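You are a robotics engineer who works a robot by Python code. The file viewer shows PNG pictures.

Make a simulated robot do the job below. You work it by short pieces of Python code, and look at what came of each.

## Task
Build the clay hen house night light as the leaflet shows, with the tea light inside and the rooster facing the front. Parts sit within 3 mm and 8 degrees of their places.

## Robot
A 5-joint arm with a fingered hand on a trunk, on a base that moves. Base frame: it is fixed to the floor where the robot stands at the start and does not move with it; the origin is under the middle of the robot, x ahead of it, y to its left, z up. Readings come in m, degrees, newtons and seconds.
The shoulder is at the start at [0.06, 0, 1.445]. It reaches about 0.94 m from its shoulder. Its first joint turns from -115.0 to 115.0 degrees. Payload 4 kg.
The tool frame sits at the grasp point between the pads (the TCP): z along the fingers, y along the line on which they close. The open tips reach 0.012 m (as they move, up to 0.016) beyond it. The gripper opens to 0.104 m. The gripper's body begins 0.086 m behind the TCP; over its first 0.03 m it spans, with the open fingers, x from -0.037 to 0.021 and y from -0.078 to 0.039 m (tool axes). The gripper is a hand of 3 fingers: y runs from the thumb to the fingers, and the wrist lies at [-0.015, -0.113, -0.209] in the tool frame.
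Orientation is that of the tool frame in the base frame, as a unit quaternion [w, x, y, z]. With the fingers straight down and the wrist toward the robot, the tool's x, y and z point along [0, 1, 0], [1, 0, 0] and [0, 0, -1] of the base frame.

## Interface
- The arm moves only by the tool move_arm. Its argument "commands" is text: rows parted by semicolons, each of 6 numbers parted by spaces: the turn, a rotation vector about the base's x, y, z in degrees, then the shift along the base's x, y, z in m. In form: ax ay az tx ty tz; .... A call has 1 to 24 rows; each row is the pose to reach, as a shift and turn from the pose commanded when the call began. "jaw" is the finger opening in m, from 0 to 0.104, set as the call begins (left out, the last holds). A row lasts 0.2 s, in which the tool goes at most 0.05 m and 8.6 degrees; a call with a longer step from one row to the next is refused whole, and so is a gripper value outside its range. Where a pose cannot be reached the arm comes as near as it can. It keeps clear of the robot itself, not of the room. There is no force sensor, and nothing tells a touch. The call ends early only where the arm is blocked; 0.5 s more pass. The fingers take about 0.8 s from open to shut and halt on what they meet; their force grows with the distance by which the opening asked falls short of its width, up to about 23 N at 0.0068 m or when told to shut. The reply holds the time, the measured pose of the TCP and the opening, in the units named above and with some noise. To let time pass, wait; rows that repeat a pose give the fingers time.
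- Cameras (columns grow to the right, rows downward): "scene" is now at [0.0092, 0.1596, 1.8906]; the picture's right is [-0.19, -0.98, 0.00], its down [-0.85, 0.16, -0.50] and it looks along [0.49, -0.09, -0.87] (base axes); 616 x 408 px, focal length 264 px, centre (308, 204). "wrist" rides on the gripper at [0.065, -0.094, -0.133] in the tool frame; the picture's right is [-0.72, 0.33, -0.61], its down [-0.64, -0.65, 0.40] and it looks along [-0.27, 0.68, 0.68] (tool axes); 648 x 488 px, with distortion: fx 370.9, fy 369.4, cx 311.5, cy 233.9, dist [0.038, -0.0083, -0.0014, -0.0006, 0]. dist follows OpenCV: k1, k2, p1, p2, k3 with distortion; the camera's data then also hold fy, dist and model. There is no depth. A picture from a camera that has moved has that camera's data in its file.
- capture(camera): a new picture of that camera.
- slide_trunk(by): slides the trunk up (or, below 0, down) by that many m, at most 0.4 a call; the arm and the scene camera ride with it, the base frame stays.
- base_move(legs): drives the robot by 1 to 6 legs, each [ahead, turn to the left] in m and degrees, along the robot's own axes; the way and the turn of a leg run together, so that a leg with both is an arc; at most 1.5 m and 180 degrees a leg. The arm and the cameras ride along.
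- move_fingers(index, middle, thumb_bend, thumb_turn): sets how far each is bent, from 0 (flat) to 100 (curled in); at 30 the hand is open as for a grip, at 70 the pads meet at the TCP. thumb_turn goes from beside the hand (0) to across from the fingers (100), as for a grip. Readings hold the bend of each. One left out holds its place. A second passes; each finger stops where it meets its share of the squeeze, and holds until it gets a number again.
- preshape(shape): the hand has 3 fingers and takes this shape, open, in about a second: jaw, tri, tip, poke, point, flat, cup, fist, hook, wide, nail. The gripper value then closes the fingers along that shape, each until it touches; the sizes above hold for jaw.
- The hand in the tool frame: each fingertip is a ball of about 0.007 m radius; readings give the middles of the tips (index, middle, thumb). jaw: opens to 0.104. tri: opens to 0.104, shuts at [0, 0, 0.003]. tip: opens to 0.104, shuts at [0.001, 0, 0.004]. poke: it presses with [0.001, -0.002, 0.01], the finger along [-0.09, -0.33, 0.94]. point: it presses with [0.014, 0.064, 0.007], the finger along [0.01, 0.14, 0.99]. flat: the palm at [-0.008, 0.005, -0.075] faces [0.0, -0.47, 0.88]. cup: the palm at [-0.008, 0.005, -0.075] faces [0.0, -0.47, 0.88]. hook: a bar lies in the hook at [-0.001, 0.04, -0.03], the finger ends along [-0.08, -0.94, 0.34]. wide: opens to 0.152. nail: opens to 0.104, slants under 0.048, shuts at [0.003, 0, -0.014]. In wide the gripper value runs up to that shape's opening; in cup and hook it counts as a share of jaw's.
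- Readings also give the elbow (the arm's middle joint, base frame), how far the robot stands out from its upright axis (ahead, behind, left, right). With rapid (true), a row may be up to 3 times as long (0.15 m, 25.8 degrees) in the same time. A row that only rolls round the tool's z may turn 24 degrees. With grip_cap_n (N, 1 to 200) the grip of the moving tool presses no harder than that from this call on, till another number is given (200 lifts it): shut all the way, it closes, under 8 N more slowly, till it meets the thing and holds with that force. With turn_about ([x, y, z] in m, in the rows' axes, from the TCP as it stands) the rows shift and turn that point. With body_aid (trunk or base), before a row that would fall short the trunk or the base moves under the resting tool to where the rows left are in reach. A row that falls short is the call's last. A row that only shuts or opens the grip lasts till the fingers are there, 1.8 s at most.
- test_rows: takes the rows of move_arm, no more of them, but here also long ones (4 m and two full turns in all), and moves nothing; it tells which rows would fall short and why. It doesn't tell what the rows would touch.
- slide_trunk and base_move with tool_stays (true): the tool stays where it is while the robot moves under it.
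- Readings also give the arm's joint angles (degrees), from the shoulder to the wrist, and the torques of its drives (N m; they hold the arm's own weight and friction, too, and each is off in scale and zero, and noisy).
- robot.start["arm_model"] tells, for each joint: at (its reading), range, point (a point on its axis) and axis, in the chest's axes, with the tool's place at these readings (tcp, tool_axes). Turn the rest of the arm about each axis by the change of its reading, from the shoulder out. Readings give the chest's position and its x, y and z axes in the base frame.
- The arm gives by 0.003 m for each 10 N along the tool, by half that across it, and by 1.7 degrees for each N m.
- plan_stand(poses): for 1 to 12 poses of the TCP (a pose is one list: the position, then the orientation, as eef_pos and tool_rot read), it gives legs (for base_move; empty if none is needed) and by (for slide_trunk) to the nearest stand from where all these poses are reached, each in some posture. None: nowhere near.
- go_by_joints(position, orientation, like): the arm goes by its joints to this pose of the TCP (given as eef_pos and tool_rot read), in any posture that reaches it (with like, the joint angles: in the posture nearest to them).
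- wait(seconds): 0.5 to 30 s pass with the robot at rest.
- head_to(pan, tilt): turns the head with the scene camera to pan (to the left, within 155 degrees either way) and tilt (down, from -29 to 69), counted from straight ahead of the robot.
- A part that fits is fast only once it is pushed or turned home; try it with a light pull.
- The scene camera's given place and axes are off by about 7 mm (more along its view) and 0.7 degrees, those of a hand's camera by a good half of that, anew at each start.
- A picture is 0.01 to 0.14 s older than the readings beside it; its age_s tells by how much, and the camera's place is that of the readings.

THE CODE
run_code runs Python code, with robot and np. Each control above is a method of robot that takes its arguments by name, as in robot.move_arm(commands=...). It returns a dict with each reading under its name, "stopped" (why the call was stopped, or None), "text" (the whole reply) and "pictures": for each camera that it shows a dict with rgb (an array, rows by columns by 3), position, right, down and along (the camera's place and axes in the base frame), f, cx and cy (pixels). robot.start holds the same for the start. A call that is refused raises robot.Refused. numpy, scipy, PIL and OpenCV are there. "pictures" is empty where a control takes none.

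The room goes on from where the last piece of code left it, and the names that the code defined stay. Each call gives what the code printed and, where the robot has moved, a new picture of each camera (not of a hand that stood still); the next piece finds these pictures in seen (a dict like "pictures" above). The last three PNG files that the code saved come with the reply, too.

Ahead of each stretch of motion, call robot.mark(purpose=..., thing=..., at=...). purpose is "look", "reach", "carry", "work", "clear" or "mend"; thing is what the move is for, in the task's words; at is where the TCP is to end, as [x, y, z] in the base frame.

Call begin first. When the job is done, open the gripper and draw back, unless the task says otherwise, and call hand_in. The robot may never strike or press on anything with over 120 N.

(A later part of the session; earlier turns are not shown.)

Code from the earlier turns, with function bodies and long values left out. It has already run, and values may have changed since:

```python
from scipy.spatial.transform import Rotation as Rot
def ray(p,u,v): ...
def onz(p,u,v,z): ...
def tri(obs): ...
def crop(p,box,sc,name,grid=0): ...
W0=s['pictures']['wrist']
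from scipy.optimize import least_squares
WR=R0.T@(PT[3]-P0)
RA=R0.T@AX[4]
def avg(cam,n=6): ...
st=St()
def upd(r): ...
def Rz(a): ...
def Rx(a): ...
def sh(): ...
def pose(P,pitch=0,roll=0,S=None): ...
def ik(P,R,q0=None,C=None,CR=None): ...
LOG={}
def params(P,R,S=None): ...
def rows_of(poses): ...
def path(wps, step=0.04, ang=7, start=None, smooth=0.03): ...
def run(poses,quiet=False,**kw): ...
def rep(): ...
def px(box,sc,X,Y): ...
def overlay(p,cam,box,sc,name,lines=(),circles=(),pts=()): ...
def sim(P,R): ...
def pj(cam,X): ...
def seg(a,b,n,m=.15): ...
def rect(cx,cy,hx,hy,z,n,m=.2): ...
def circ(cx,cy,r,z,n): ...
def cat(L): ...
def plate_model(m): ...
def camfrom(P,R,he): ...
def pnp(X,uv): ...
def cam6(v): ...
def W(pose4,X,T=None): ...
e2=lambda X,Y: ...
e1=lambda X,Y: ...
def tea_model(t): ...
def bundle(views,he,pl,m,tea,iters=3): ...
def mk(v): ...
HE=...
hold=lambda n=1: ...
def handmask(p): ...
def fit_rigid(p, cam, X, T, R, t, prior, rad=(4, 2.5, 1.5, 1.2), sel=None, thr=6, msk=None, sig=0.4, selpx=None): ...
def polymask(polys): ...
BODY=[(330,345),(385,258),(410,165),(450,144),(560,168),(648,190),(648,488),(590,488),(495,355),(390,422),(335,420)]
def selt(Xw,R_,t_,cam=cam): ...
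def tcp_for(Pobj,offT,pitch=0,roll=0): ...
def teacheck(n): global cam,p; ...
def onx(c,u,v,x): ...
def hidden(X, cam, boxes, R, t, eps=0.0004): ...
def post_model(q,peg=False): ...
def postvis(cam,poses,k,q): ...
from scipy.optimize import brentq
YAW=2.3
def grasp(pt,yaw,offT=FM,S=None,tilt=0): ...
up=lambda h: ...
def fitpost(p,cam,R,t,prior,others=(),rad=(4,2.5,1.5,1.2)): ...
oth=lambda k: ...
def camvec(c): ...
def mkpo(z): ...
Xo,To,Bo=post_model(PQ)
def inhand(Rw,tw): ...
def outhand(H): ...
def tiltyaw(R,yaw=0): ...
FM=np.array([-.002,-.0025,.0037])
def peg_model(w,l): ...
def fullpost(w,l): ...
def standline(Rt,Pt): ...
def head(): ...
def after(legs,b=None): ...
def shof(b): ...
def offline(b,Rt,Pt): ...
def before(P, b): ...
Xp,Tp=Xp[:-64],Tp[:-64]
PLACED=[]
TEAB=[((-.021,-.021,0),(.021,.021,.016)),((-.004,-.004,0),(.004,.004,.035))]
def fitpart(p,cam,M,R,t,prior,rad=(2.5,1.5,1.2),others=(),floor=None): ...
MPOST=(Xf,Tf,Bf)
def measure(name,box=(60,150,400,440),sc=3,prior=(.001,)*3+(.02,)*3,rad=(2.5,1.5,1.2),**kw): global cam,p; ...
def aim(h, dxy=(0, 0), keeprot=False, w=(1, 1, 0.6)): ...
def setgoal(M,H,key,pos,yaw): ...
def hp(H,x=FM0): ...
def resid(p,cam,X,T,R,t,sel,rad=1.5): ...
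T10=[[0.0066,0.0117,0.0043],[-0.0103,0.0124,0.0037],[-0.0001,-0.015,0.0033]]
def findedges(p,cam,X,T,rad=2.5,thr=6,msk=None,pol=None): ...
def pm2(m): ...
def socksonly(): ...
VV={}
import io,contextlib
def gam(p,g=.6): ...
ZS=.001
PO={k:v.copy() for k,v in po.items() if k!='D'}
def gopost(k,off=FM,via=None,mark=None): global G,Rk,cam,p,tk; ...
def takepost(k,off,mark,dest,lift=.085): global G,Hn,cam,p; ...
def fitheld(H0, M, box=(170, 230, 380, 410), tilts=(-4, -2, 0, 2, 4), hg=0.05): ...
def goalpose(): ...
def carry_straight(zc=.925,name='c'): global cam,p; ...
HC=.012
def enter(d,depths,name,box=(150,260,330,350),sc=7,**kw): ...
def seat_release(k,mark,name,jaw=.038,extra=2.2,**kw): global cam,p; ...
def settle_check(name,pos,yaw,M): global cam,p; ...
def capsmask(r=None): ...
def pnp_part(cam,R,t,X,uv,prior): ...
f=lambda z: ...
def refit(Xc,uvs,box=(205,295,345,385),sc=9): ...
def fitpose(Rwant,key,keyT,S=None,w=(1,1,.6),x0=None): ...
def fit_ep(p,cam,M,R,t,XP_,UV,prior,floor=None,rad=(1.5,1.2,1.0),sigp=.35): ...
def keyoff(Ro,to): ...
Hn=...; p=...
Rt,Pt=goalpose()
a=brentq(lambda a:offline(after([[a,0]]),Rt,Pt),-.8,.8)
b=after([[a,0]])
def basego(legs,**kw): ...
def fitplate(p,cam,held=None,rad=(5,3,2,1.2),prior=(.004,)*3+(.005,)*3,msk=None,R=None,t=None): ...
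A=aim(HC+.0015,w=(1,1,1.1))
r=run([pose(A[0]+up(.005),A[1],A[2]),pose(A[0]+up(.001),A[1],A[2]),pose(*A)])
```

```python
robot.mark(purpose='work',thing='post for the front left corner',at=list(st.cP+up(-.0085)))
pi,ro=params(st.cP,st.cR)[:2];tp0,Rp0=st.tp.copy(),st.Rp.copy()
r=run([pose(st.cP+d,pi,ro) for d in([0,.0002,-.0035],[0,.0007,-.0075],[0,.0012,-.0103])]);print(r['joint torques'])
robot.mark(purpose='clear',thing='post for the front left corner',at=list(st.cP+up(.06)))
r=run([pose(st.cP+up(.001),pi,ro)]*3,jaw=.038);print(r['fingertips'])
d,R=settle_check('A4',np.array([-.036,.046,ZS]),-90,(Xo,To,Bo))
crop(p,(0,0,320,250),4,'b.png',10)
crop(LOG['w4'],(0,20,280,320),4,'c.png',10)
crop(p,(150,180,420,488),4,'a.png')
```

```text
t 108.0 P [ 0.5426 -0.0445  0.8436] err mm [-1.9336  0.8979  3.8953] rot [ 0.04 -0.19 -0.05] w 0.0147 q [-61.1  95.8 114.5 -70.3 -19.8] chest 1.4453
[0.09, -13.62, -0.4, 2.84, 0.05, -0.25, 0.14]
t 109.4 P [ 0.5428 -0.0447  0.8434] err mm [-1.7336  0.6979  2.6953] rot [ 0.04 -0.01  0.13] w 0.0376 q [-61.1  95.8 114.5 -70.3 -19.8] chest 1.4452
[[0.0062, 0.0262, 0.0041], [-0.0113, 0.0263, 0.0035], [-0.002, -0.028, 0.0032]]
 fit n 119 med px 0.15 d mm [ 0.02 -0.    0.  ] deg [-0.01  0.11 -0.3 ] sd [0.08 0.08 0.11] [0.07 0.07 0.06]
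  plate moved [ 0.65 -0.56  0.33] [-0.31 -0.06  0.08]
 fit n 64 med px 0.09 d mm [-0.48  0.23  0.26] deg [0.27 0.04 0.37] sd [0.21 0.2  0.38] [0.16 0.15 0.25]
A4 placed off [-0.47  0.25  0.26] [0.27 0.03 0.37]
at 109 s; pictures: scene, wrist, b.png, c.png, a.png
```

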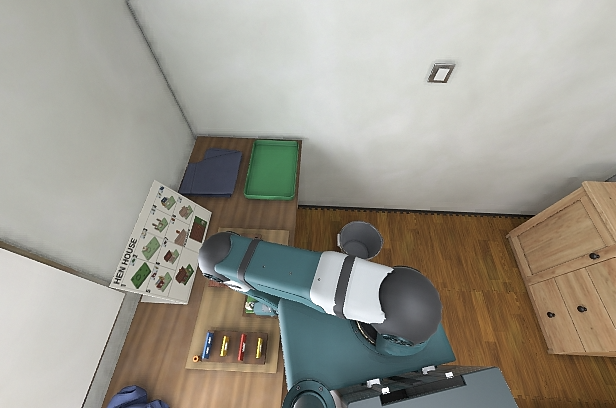

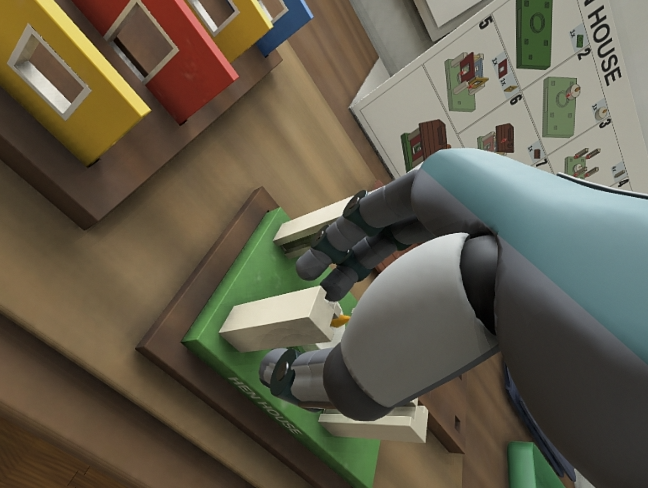

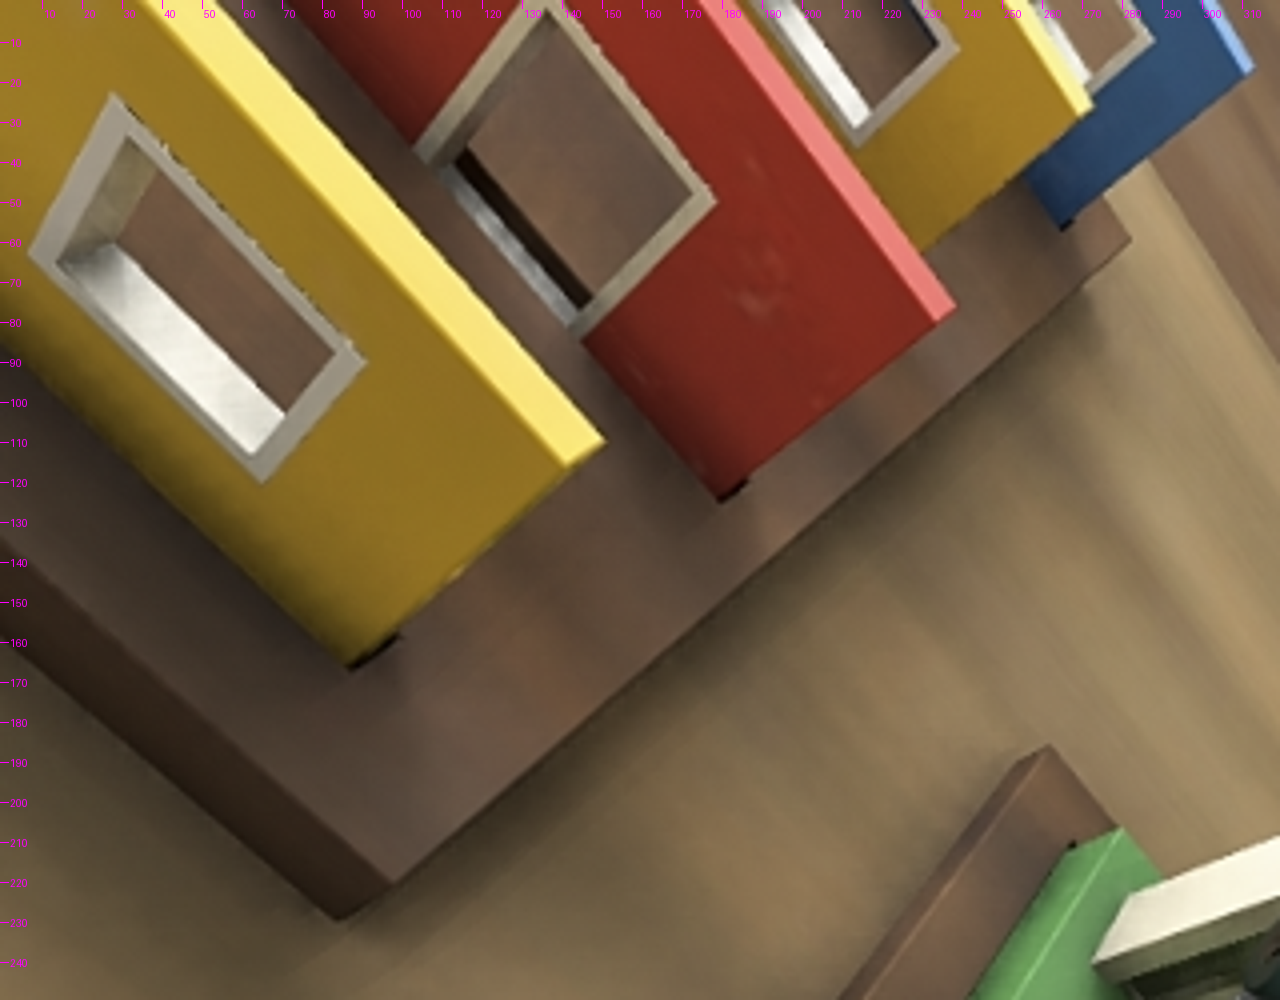

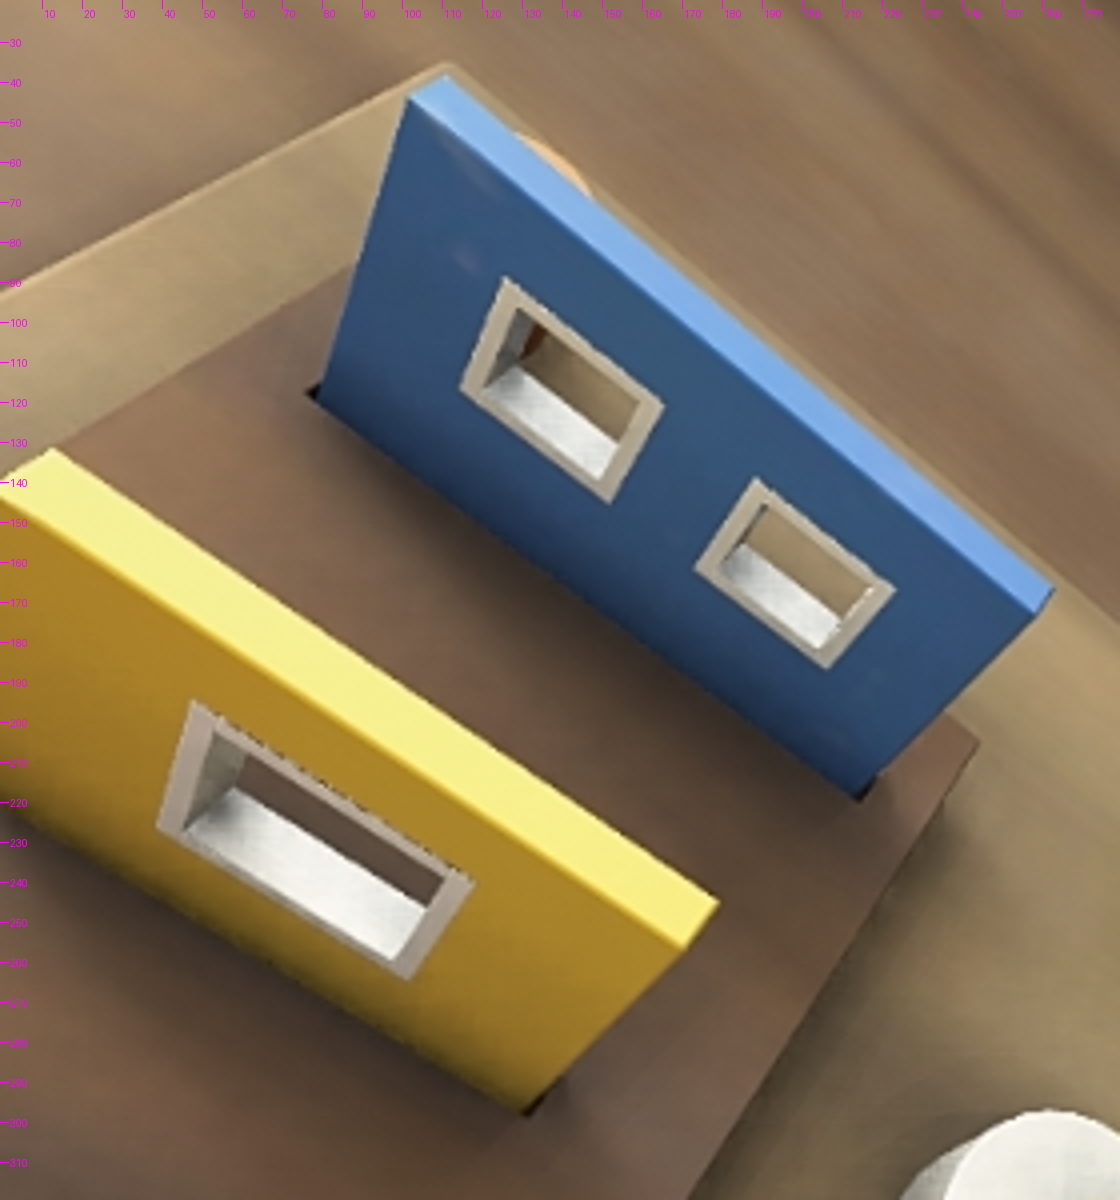

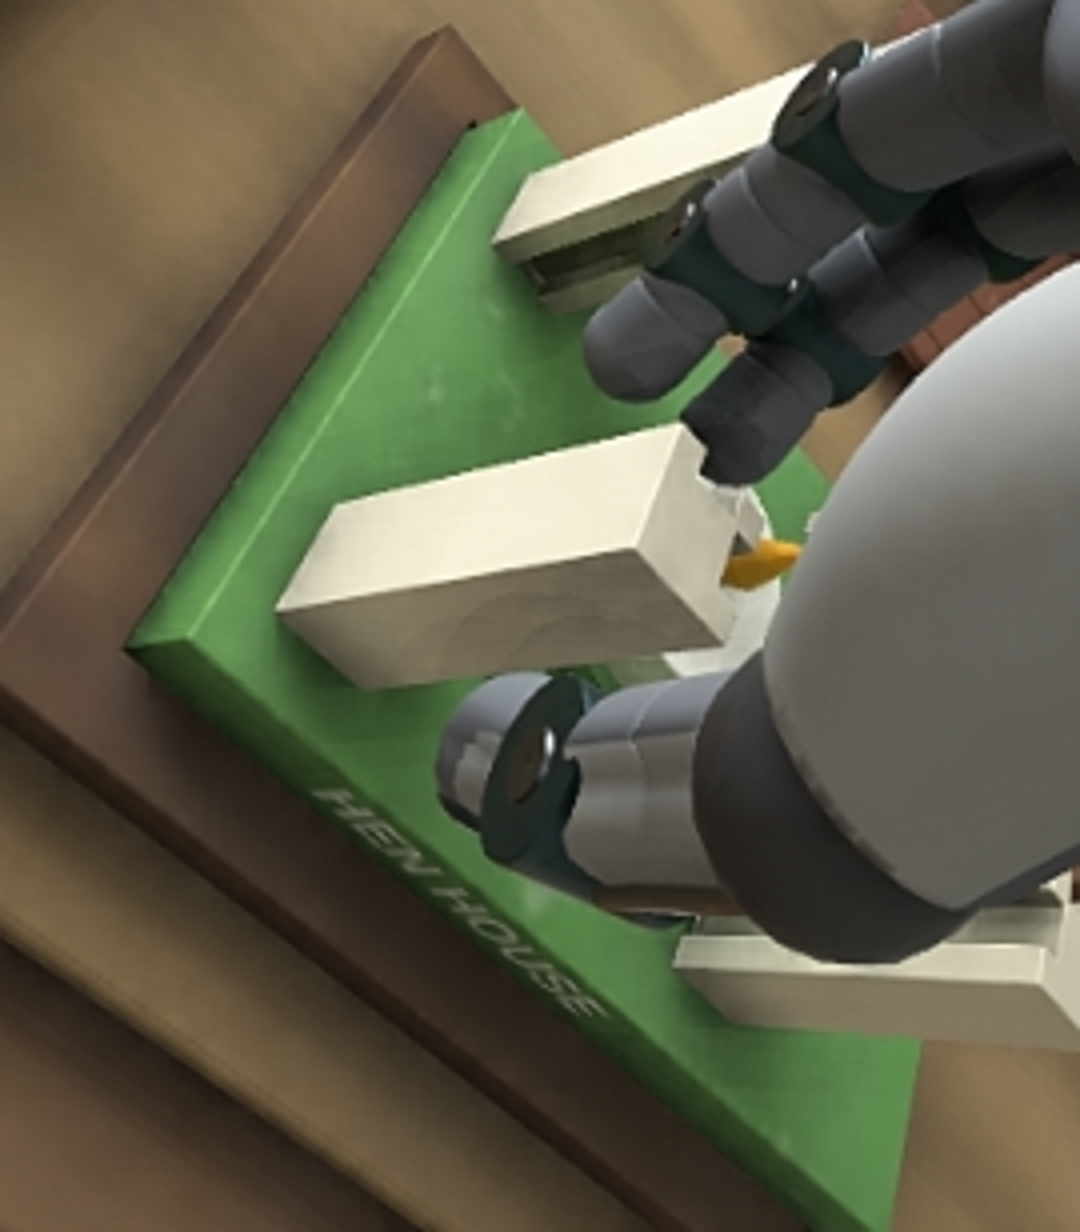

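```python
PLACED.append((Xo,To,Bo,Rz(-90),np.array([-.0363,.0461,ZS])))
def platecam(n,msk,held=None):
    q=LOG[n];c=camfrom(q['cP'],q['cR'],HE)
    with contextlib.redirect_stdout(io.StringIO()):R1,t1,_=fitplate(q,c,held,msk=msk,R=Rz(YAW),t=np.array([.5814,-.092,.789]))
    Cm=np.stack([c['right'],c['down'],c['along']],1);return cam6(np.r_[R1.T@(c['position']-t1),Rot.from_matrix(R1.T@Cm).as_rotvec()])
def toplate(c,R1=Rz(2.25),t1=np.array([.5814,-.0900,.7913])):
    Cm=np.stack([c['right'],c['down'],c['along']],1);return cam6(np.r_[R1.T@(c['position']-t1),Rot.from_matrix(R1.T@Cm).as_rotvec()])
PC={'w3':cam6(VV['w3']),'w4':toplate(camfrom(LOG['w4']['cP'],LOG['w4']['cR'],HE)),'w5':toplate(camfrom(LOG['w5']['cP'],LOG['w5']['cR'],HE)),'A4':platecam('A4',capsmask()),'A1':platecam('A1',capsmask({'fingertips':T10})*polymask([[(205,330),(232,300),(330,285),(340,345),(235,355)]]))}
a=lambda X,Y:(PC['w3'],*px((0,0),5,X,Y));b=lambda X,Y:(PC['w4'],*px((0,20),4,X,Y));c=lambda X,Y:(PC['A4'],*px((0,0),4,X,Y))
for n,o in dict(bFR=[a(893,374),b(1035,616),c(1246,76)],bBR=[a(909,350),b(1055,589),c(1255,68)],b1TL=[a(419,99),b(505,275)],b1BR=[a(555,294),b(611,504)],b2TL=[a(650,262),b(755,477)],b2TR=[a(783,355),b(897,590),c(1155,41)],b2BR=[a(760,436),b(828,670)],bbot=[a(826,556),b(860,800),c(1062,231)],
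  yFR=[a(585,626),b(683,950),c(1083,117)],yBR=[a(611,596),b(719,903),c(1094,107)],yBL=[a(98,270),b(53,447)],yTL=[a(227,455),b(193,700)],yTR=[a(444,585),b(475,881),c(960,48)],yWBR=[a(436,677),b(409,982),c(856,148)],ybot=[a(553,794),b(527,1117)],
  rFR=[a(367,1051),c(936,324)],rBR=[a(399,1012),c(957,306)],rTR=[a(128,972),c(717,202)],rbot=[a(366,1165),c(722,503)]).items():
    X,e=tri(o);print(n,(X*1000).round(1),np.round(np.array(e)*1000,1))
for n,u in dict(FR=(566,469),BR=(607,440)).items():print('y1',n,onz(*c(*u),.042)*1000)
```

```text
bFR [162.4 142.9  44.5] [0.5 0.9 0.4]
bBR [167.7 142.9  44.7] [0.4 0.7 0.3]
b1TL [165.4 210.1  29. ] [0.5 0.5]
b1BR [163.7 189.1  11.1] [0.5 0.5]
b2TL [164.1 177.4  30.6] [0.6 0.6]
b2TR [161.9 156.9  33.5] [0.7 0.7 0.3]
b2BR [163.3 157.   11.5] [0.4 0.4]
bbot [162.2 142.   -5. ] [0.5 0.6 0.2]
yFR [ 99.8 152.7  45.5] [0.2 0.3 0.3]
yBR [106.  152.7  44.8] [0.1 0.2 0.1]
yBL [ 99.5 207.5  56.3] [0.5 0.5]
yTL [ 96.8 193.5  40.5] [0. 0.]
yTR [100.  169.9  34.6] [0.1 0.1 0.1]
yWBR [100.2 169.9   8.7] [0.2 0.3 0.2]
ybot [ 99.7 152.1  -4.4] [0. 0.]
rFR [ 38.4 143.   44.8] [0.1 0.1]
rBR [ 44.2 143.   45. ] [0.2 0.2]
rTR [ 38.5 169.1  29.1] [0.1 0.1]
rbot [ 38.5 142.3  -5.1] [0. 0.]
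y1 FR [-20.955  153.1692  42.    ]
y1 BR [-14.3878 153.2514  42.    ]
at 109 s; pictures: none, as the robot has not moved
```

```python
def yzrect(x,y0,y1,z0,z1,n,m=.15,skip=()):
    c=[(x,y0,z1),(x,y1,z1),(x,y1,z0),(x,y0,z0)];return [seg(c[i],c[(i+1)%4],n,m) for i in range(4) if i not in skip]
def wall_model(L,T,Hh,wins,fw=.002,pr=.0003,both=False):
    # origin: middle of the top face; wins: (yc, half width, ztop, zbot) outer frame
    l=L/2;t=T/2;S=[]
    for x in(-t,t):
        S+=[seg((x,-l,0),(x,l,0),20,.04),seg((x,-l,-Hh),(x,l,-Hh),20,.04)]
        for y in(-l,l):S.append(seg((x,y,0),(x,y,-Hh),16,.05))
    for y in(-l,l):S+=[seg((-t,y,0),(t,y,0),2,.35),seg((-t,y,-Hh),(t,y,-Hh),2,.35)]
    for x in([-t-pr,t+pr] if both else [-t-pr]):
      for yc,hw,zt,zb in wins:
        S+=yzrect(x,yc-hw,yc+hw,zb,zt,6)
        S+=yzrect(x,yc-hw+fw,yc+hw-fw,zb+fw,zt-fw,5)
    return (*cat(S),[((-t,-l,-Hh),(t,l,0))])
def wm(kind,z):
    T,fw,pr=z[:3]
    if kind=='b':L,yc,hw,zt,zb=z[3:8];return wall_model(L,T,.06,[(yc,hw,zt,zb),(-yc,hw,zt,zb)],fw,pr)
    if kind=='y':L,hw,zt,zb=z[8:12];return wall_model(L,T,.06,[(0,hw,zt,zb)],fw,pr)
    L,hw,zt,zb=z[3],*z[12:15];return wall_model(L,T,.06,[(0,hw,zt,zb)],fw,pr)
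WZ=np.array([.006,.002,.0003,.081,.0165,.0103,-.012,-.034,.061,.0135,-.0105,-.036,.014,-.016,-.053])
WP={'b':[.165,.1835,.045,0],'y2':[.103,.1833,.045,0],'r':[.0413,.1835,.045,0],'y1':[-.0208,.1833,.045,0]}
wk=list(WP);vn=list(PC);V0=np.array([camvec(PC[n]) for n in vn]);WM={n:polymask([BODY]) for n in vn}
zz=np.r_[WZ,np.ravel([WP[k] for k in wk]),np.zeros(6*len(vn))]
def unw(z): return z[:15],{k:z[15+4*i:19+4*i] for i,k in enumerate(wk)},[cam6(V0[i]+z[31+6*i:37+6*i]) for i in range(len(vn))]
sdv=np.array([[.0004]*3+[.002]*3 if n in('w3','A4','A1') else [.0015]*3+[.004]*3 for n in vn]).ravel()
z00=zz.copy()
for it,ra in enumerate((5,4,3,2,1.5,1,1)):
    wz,wp,cs=unw(zz);E=[]
    for i,n in enumerate(vn):
        for k in wk:
            X,T,B=wm(k[0],wz);Xw,Tw=W(wp[k],X,T);uv,nn,ok=findedges(LOG[n],cs[i],Xw,Tw,rad=ra,msk=WM[n]);ok&=Xw[:,2]>-.003
            if it<2: ok[152:]=False
            for j in wk: ok&=~hidden(Xw,cs[i],wm(j[0],wz)[2],Rz(np.degrees(wp[j][3])),wp[j][:3])
            E.append((i,k,uv,nn,ok))
    def f(z):
        wz,wp,cs=unw(z);Xs={k:W(wp[k],wm(k[0],wz)[0]) for k in wk}
        return np.concatenate([((pj(cs[i],Xs[k][ok])-uv[ok])*nn[ok]).sum(1)/.3 for i,k,uv,nn,ok in E if ok.any()]+[z[31:]/sdv,(z[:31]-z00[:31])/np.r_[[.002]*15,[.002,.002,.001,.01]*4]])
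    o=least_squares(f,zz,loss='soft_l1',x_scale=1e-3,max_nfev=15);zz=o.x
wz,wp,cs=unw(zz);print(wz*1000,np.median(abs(o.fun))*.3);print({k:(v[:3]*1000,np.degrees(v[3]).round(1)) for k,v in wp.items()});print(zz[31:].reshape(-1,6)*1000)
pts=lambda i:np.vstack([W(wp[k],wm(k[0],wz)[0])[ok] for j,k,uv,nn,ok in E if j==i])
overlay(LOG['w4'],cs[1],(0,20,280,320),4,'a.png',pts=pts(1));overlay(LOG['A1'],cs[4],(0,0,320,250),4,'b.png',pts=pts(4))
```

```text
[  5.8014   2.288    0.4458  80.1626  15.9458   9.9855 -11.3019 -33.6892  60.1516  12.953  -10.468  -36.2606  13.9844 -15.4046 -53.0088] 0.08533170221672744
{'b': (array([164.9794, 183.2446,  44.8689]), np.float64(-0.1)), 'y2': (array([103.0088, 183.2767,  44.9172]), np.float64(-0.0)), 'r': (array([ 41.2512, 183.2543,  44.919 ]), np.float64(-0.3)), 'y1': (array([-20.5926, 183.2853,  44.8935]), np.float64(-0.1))}
[[ 0.1969 -0.0688  0.0333  1.2598 -1.2551 -4.4615]
 [-1.4444  0.6875  2.2999  2.5829  5.3546 -0.0219]
 [-1.2098  0.2498  0.6136  3.4138  5.3469 -3.1131]
 [-0.4977 -0.0798 -0.0069  2.1073  1.3618  1.0225]
 [ 0.3666  0.1094 -0.0947  1.0654  0.0847 -2.3926]]
at 109 s; pictures: a.png, b.png
```

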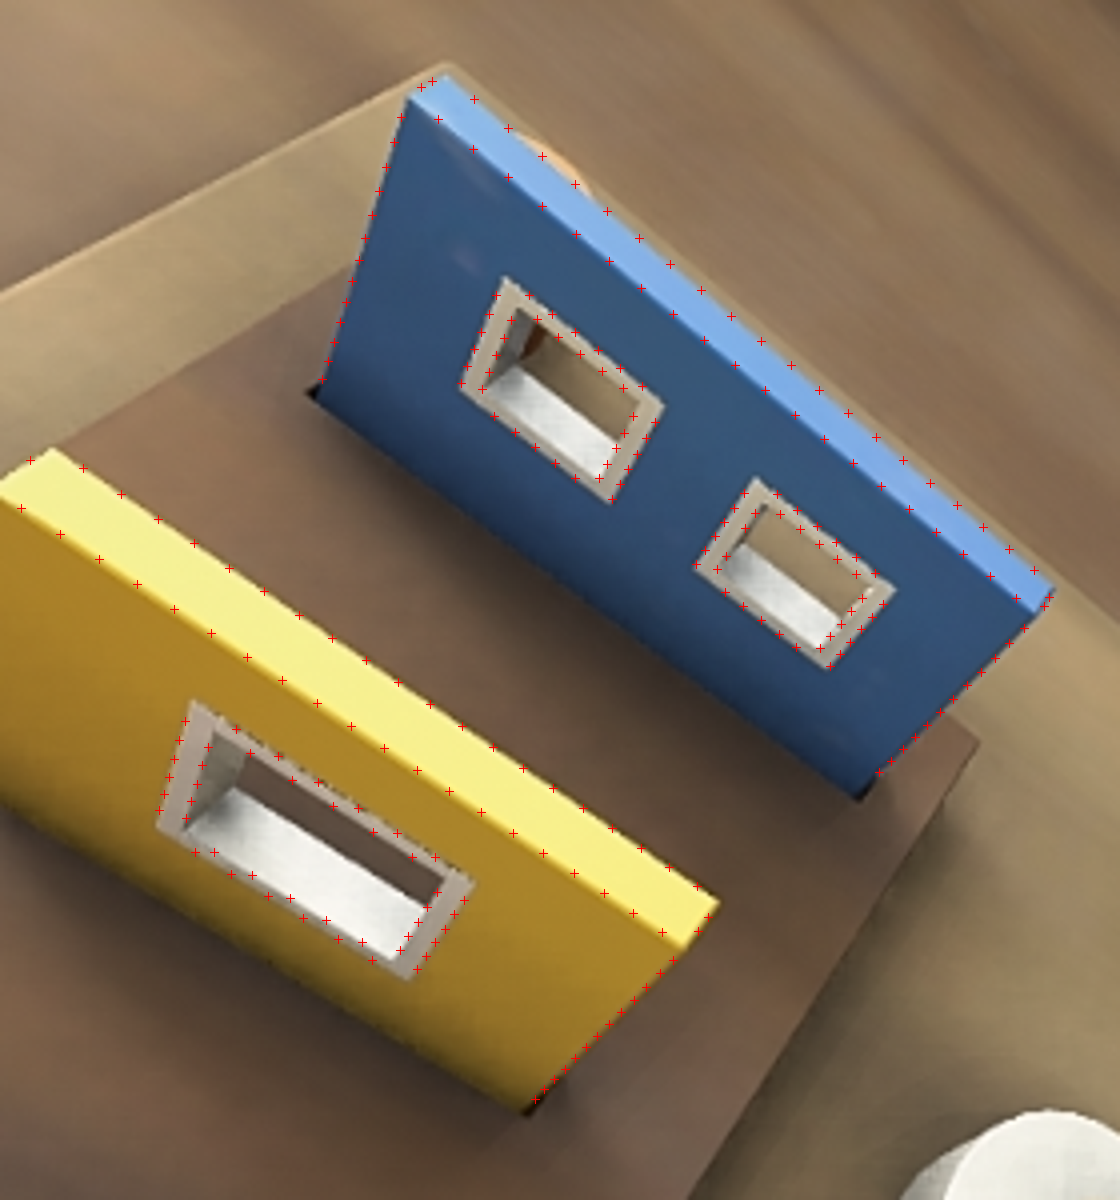

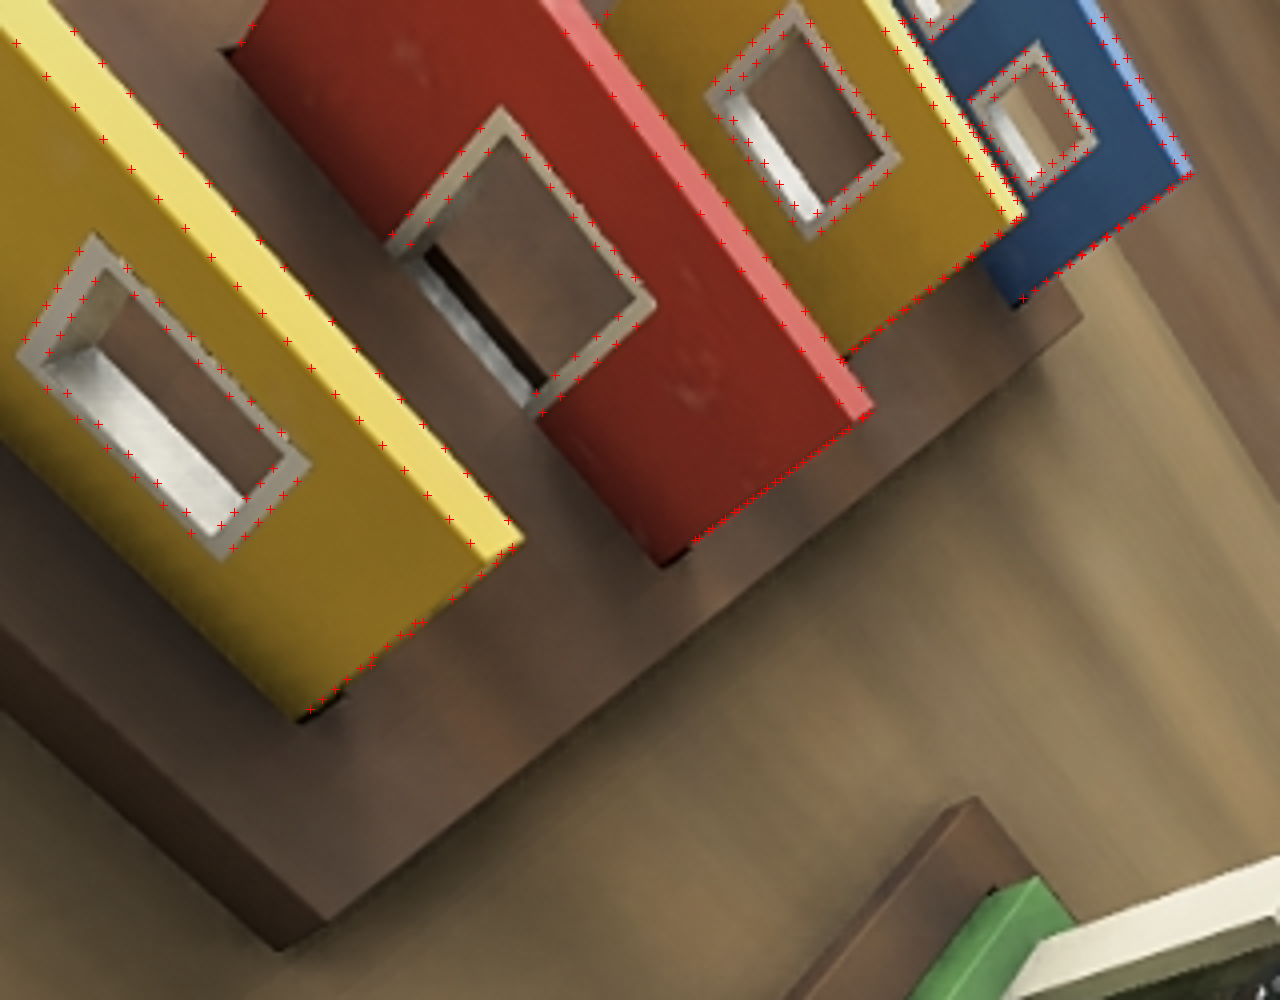

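```python
WZ=wz.copy();WZ[0]=.0059;WPL={k:v.copy() for k,v in wp.items()}
sp,_=avg('scene',6);LOG['sA']=sp
crop(gam(LOG['C2']),(200,370,400,488),6,'a.png',10)
crop(gam(LOG['sC']),(260,200,350,290),10,'b.png',10)
crop(gam(sp),(325,205,400,280),10,'c.png',10)
```

```text
at 109 s; pictures: a.png, b.png, c.png
```

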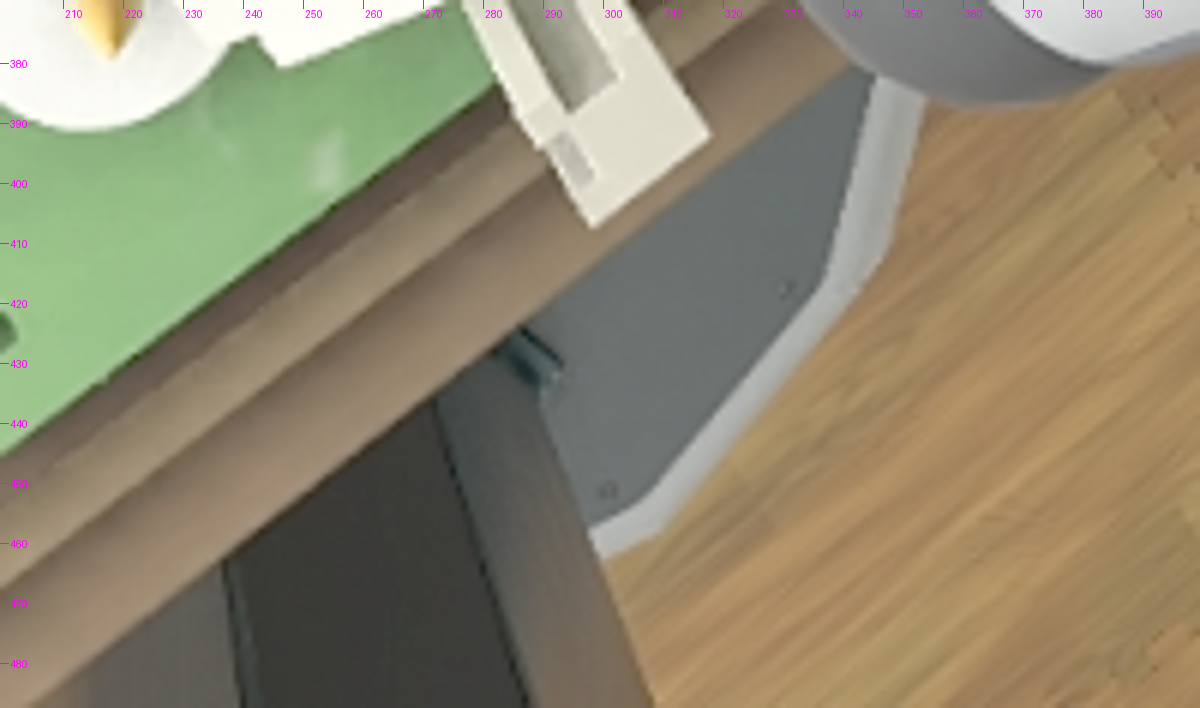

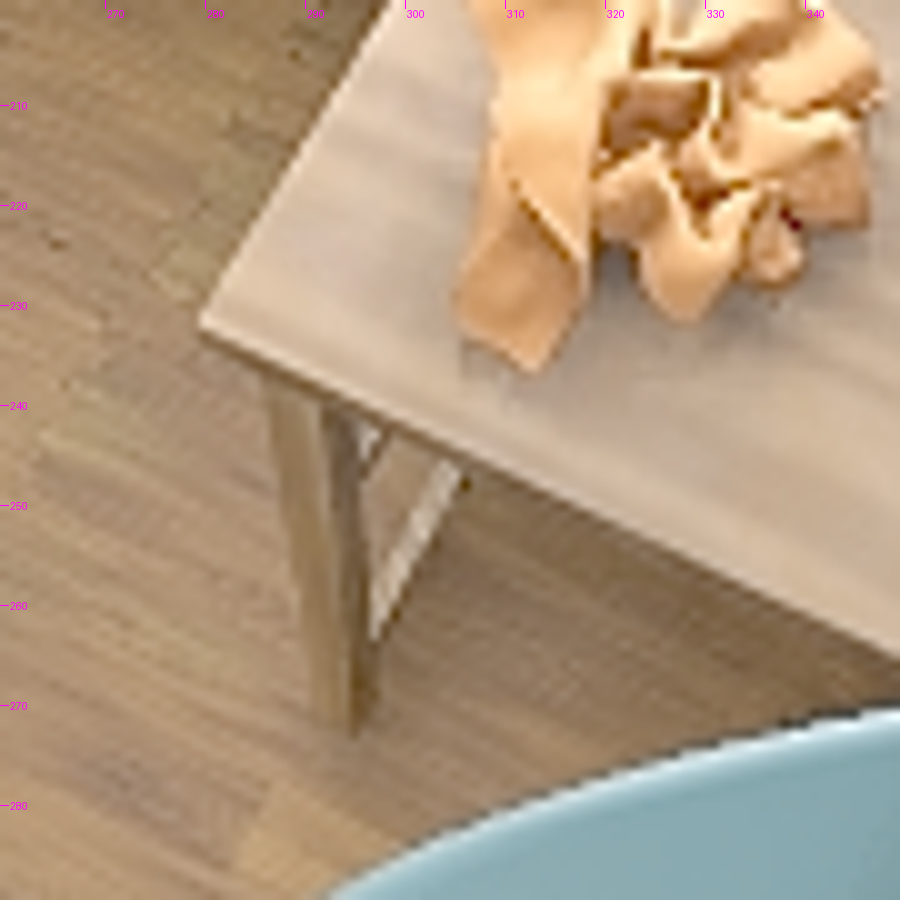

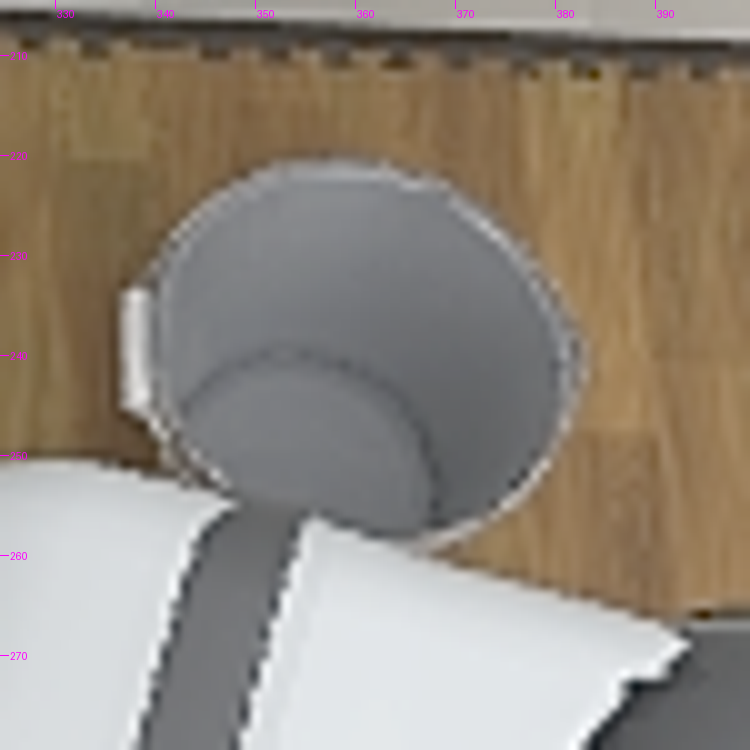

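```python
c2=camfrom(LOG['C2']['cP'],LOG['C2']['cR'],HE)
for z_ in(.1,.2,.3):
    print(z_,[ (Rz(74.21)@(onz(c2,*px((200,370),6,*u),z_)-[.2643,-.0537,0]))[:2].round(3) for u in[(925,100),(888,255),(660,533),(605,560)]],[onz(W0,*u,z_)[:2].round(3) for u in[(0,433.5),(14,431),(93,456),(114,487)]])
print('foot',onz(LOG['sC'],294.5,273,0),onz(LOG['sC'],290.5,271,0),onz(LOG['sC'],297,270,0),'corner',onz(LOG['sC'],279.3,231.5,.762))
for z_ in(.22,.26):
    P_=np.array([onz(sp,*u,z_) for u in[(338.5,238),(357,220),(383,240),(364,259.5),(345,255),(377,254)]]);A_=np.c_[2*P_[:,:2],np.ones(6)];x=np.linalg.lstsq(A_,(P_[:,:2]**2).sum(1),rcond=None)[0];print(z_,x[:2],np.sqrt(x[2]+x[:2]@x[:2]),onz(sp,337,245,z_))
    P_=np.array([onz(W0,*u,z_) for u in[(170,350),(275,350),(222,292),(225,406),(183,312),(262,392)]]);A_=np.c_[2*P_[:,:2],np.ones(6)];x=np.linalg.lstsq(A_,(P_[:,:2]**2).sum(1),rcond=None)[0];print(z_,x[:2],np.sqrt(x[2]+x[:2]@x[:2]))
c3=camfrom(LOG['C8']['cP'],LOG['C8']['cR'],HE)
def onyl(c,u,v,yl,b=(.2711,-.0771,-74.18)):
    o,d=ray(c,u,v);o=Rz(-b[2])@(o-[b[0],b[1],0]);d=Rz(-b[2])@d;return o+d*(yl-o[1])/d[1]
crop(gam(LOG['C8']),(420,20,648,220),5,'a.png',10)
```

```text
0.1 [array([ 0.129, -0.3  ]), array([ 0.06, -0.34]), array([-0.109, -0.341]), array([-0.134, -0.327])] [array([ 0.211, -0.195]), array([ 0.2  , -0.213]), array([ 0.059, -0.293]), array([-0.023, -0.294])]
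0.2 [array([ 0.136, -0.231]), array([ 0.075, -0.267]), array([-0.078, -0.268]), array([-0.101, -0.255])] [array([ 0.21, -0.19]), array([ 0.2  , -0.206]), array([ 0.073, -0.279]), array([-0.001, -0.28 ])]
0.3 [array([ 0.144, -0.162]), array([ 0.089, -0.194]), array([-0.047, -0.195]), array([-0.068, -0.184])] [array([ 0.209, -0.184]), array([ 0.2  , -0.199]), array([ 0.086, -0.264]), array([ 0.02 , -0.265])]
foot [0.4602 0.5303 0.    ] [0.4587 0.5629 0.    ] [0.4877 0.5255 0.    ] corner [0.4317 0.5563 0.762 ]
0.22 [ 0.088  -0.5921] 0.14831219484398914 [ 0.2429 -0.5375  0.22  ]
0.22 [ 0.076 -0.629] 0.149572744405363
0.26 [ 0.0951 -0.5751] 0.14476087021438194 [ 0.2462 -0.5218  0.26  ]
0.26 [ 0.0813 -0.6079] 0.14314710830159982
at 109 s; pictures: a.png
```

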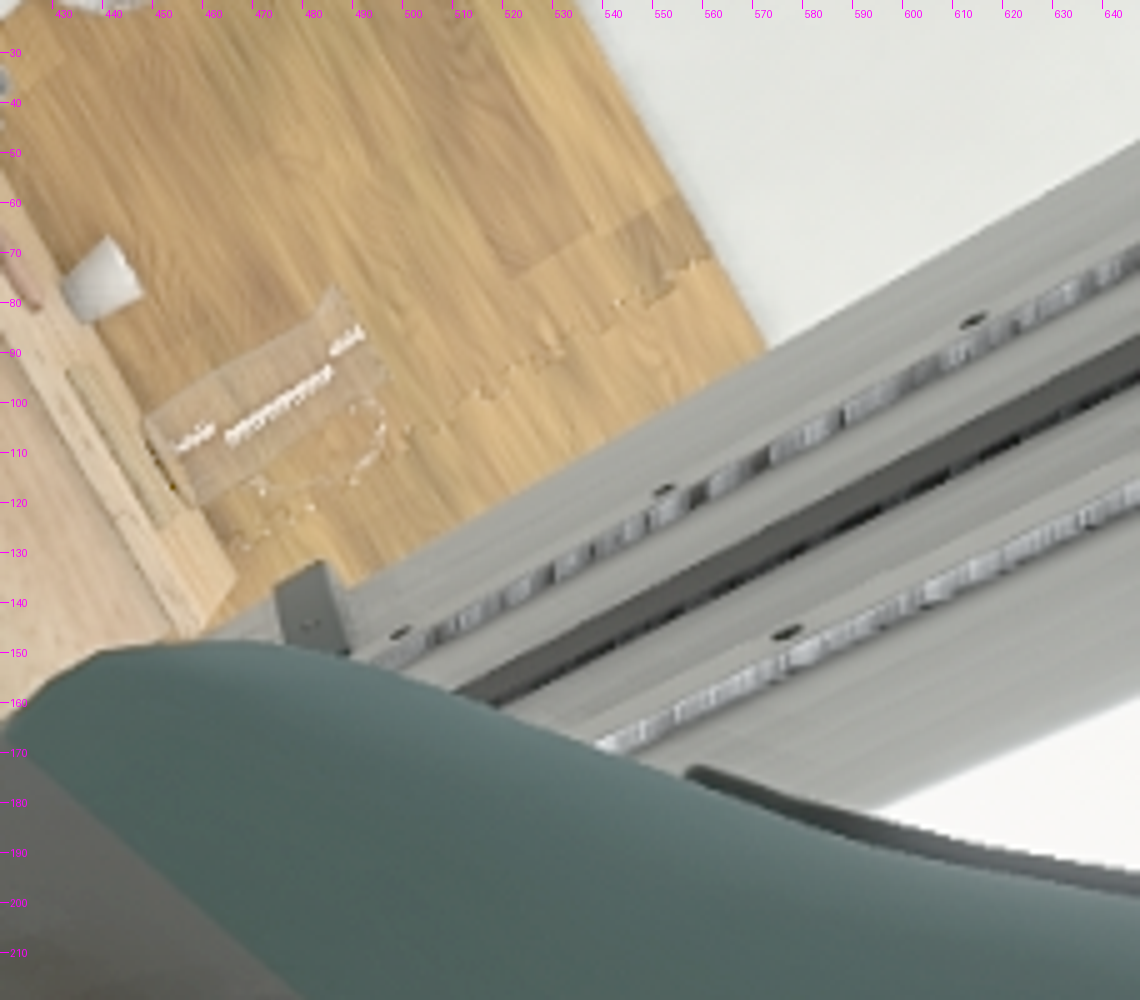

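```python
st.Rp0,st.tp0=Rz(2.25),np.array([.5815,-.0915,.791])
WW={k:st.tp0+st.Rp0@v[:3] for k,v in WPL.items()};print(WW)
FW=np.array([-.002,0,.0037])
def clear_base(legs,b0=None):
    b=after([]) if b0 is None else b0;m1=m2=m3=9
    for a,t in legs:
        for f_ in np.linspace(0,1,30):
            q=after([[a*f_,t*f_]],b)
            m1=min(m1,np.hypot(q[0]-.46,q[1]-np.clip(q[1],.525,.565)));m2=min(m2,np.hypot(q[0]-.088,q[1]+.59)-.15,np.hypot(q[0]-.245,q[1]+.53))
            for cx,cy in((-.05,.15),(-.05,-.15),(-.25,.15),(-.25,-.15)):
                w=q[:2]+Rz(q[2])[:2,:2]@[cx,cy];m3=min(m3,.4767-.04*w[1]-w[0])
        b=q
    return np.round([m1,m2,m3],3)
def test_rel(P,R,b,dz=0):
    P2=before(P,b)-[0,0,dz];R2=Rz(head()-b[2])@R
    D=[(st.cP+up(.08),*params(st.cP,st.cR)[:2]),(P2,*params(P2,R2)[:2])]
    pp=path(D,step=.12,ang=20)
    return robot.test_rows(commands=rows_of(pp))['text'].split('\n')[0][:300]
for legs in([[.17,12]],[[0,-16],[.18,24]],[[.09,-26],[.095,34]]):
    b=after(legs);G=grasp(WW['y1']+up(-.010),2.2,FW,shof(b));print(legs,b,clear_base(legs),'th,az',G[4:],[ik(G[0]+up(h_),G[1],np.array([-100,100,120,-70,50.]),C=np.r_[b[:2],st.C[2]-.1],CR=Rz(b[2]))[0].round(0) for h_ in(0,.1)])
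    print([test_rel(G[0]+up(h_),G[1],b,dz) for h_,dz in((0,0),(.1,0),(.1,-.1))])
```

```text
{'b': array([0.7392, 0.0981, 0.8359]), 'y2': array([0.6772, 0.0957, 0.8359]), 'r': array([0.6155, 0.0932, 0.8359]), 'y1': array([0.5537, 0.0908, 0.8359])}
[[0.17, 12]] [  0.2884  -0.0753 -62.2876] [0.501 0.402 0.077] th,az (30.77253390941649, np.float64(36.37101968644998)) [array([-99.,  90., 127., -83.,  45.]), array([-99.,  72., 143., -82.,  45.])]
["would fall short: row 3, 4 (row 3: the arm can't take that pose from this posture; short by 0.056 m and 11.0 degrees; no clear posture reaches the last pose from here; it does with the tool turned by [20.0, -20.0, -11.0] degrees about the base axes; with body_aid the robot looks for a place from whi", "would fall short: row 2, 3, 4 (row 2: the arm would meet the robot's body; short by 0.074 m and 14.0 degrees; no clear posture reaches the last pose from here; it does with the tool turned by [20.0, -20.0, -11.0] degrees about the base axes; with body_aid the robot looks for a place from which the r", "would fall short: row 2, 3, 4 (row 2: the arm would meet the robot's body; short by 0.097 m and 15.0 degrees; no clear posture reaches the last pose from here; it does with the tool turned by [20.0, -20.0, -11.0] degrees about the base axes; with body_aid the robot looks for a place from which the r"]
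[[0, -16], [0.18, 24]] [  0.2619  -0.0926 -66.2876] [0.501 0.377 0.087] th,az (30.286701977323222, np.float64(35.98915388171726)) [array([-102.,   86.,  124.,  -76.,   44.]), array([-102.,   69.,  139.,  -74.,   44.])]
['every row is in reach', 'every row is in reach', "would fall short: row 2, 3, 4, 5 (row 2: the arm would meet the robot's body; short by 0.056 m and 6.0 degrees; another posture of the arm reaches the last pose; with body_aid the robot looks for a place from which the rows are in reach)"]
[[0.09, -26], [0.095, 34]] [  0.2408  -0.0997 -66.2876] [0.501 0.364 0.046] th,az (29.117791359407914, np.float64(35.04836549507925)) [array([-101.,   84.,  122.,  -72.,   43.]), array([-101.,   67.,  137.,  -69.,   43.])]
['every row is in reach', 'every row is in reach', "would fall short: row 2, 3, 4, 5 (row 2: the arm would meet the robot's body; short by 0.055 m and 6.0 degrees; another posture of the arm reaches the last pose; with body_aid the robot looks for a place from which the rows are in reach)"]
at 109 s; pictures: scene, wrist
```

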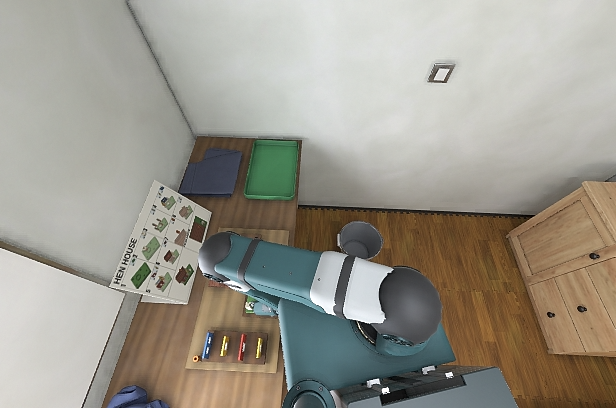

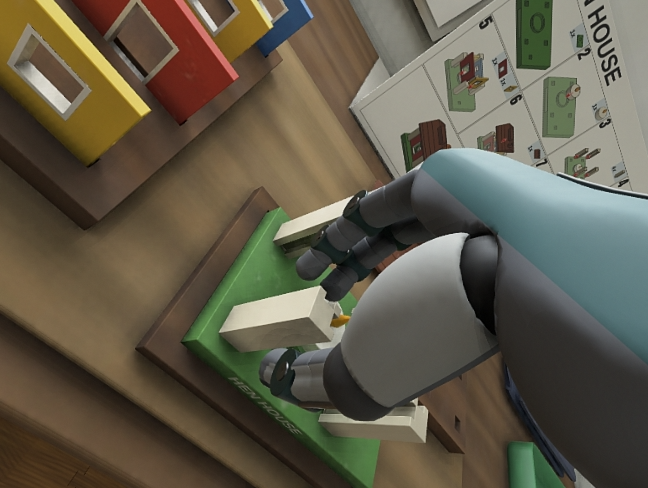

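```python
print('WZ',WZ);print('WPL',WPL);print('WW',WW);print('FW',FW,'FM',FM,'WR',WR,'RA',RA);print(list(LOG.keys()))
print(st.cP,st.P,params(st.cP,st.cR),st.q,st.C,head())
```

```text
WZ [ 0.0059  0.0023  0.0004  0.0802  0.0159  0.01   -0.0113 -0.0337  0.0602  0.013  -0.0105 -0.0363  0.014  -0.0154 -0.053 ]
WPL {'b': array([ 0.165 ,  0.1832,  0.0449, -0.0009]), 'y2': array([ 0.103 ,  0.1833,  0.0449, -0.0006]), 'r': array([ 0.0413,  0.1833,  0.0449, -0.0046]), 'y1': array([-0.0206,  0.1833,  0.0449, -0.0017])}
WW {'b': array([0.7392, 0.0981, 0.8359]), 'y2': array([0.6772, 0.0957, 0.8359]), 'r': array([0.6155, 0.0932, 0.8359]), 'y1': array([0.5537, 0.0908, 0.8359])}
FW [-0.002   0.      0.0037] FM [-0.002  -0.0025  0.0037] WR [-0.0151 -0.1135 -0.2092] RA [-0.0001  0.6018  0.7986]
['w1', 'w2', 'w3', 'w4', 'w5', 'w6', 'w7', 'w8', 'w9', 'w9b', 'w10', 'w11', 'w12', 'w13', 'w14', 'w15', 'w16', 'w17', 'w18', 'w19', 'w20', 'w21', 'w22', 'pickB', 'heldB', 'cB', 'B1', 'B2', 'B3', 'B4', 'B5', 'B6', 'pickC', 'sC', 'heldC', 'C1', 'C2', 'C3', 'C4', 'C5', 'C6', 'C7', 'C8', 'pickA', 'pickA2', 'pickA3', 'heldA', 'cA', 'A1', 'A1b', 'A2', 'A3', 'A4', 'sA']
[ 0.5445 -0.0454  0.8407] [ 0.5428 -0.0447  0.8434] (np.float64(2.8669730200237495), np.float64(-19.90866519382116), np.float64(-0.06049731025231616), np.float64(-13.391815605648492)) [-61.1  95.8 114.5 -70.3 -19.8] [0.2256 0.0824 1.4452] -74.2875700771844
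at 109 s; pictures: none, as the robot has not moved
```

```python
ps=avg('scene',6)[0];crop(ps,(0,0,616,408),2,'s.png',grid=50)
pw=avg('wrist',4)[0];crop(pw,(0,0,648,488),2,'w.png',grid=50)
```

```text
at 109 s; pictures: s.png, w.png
```

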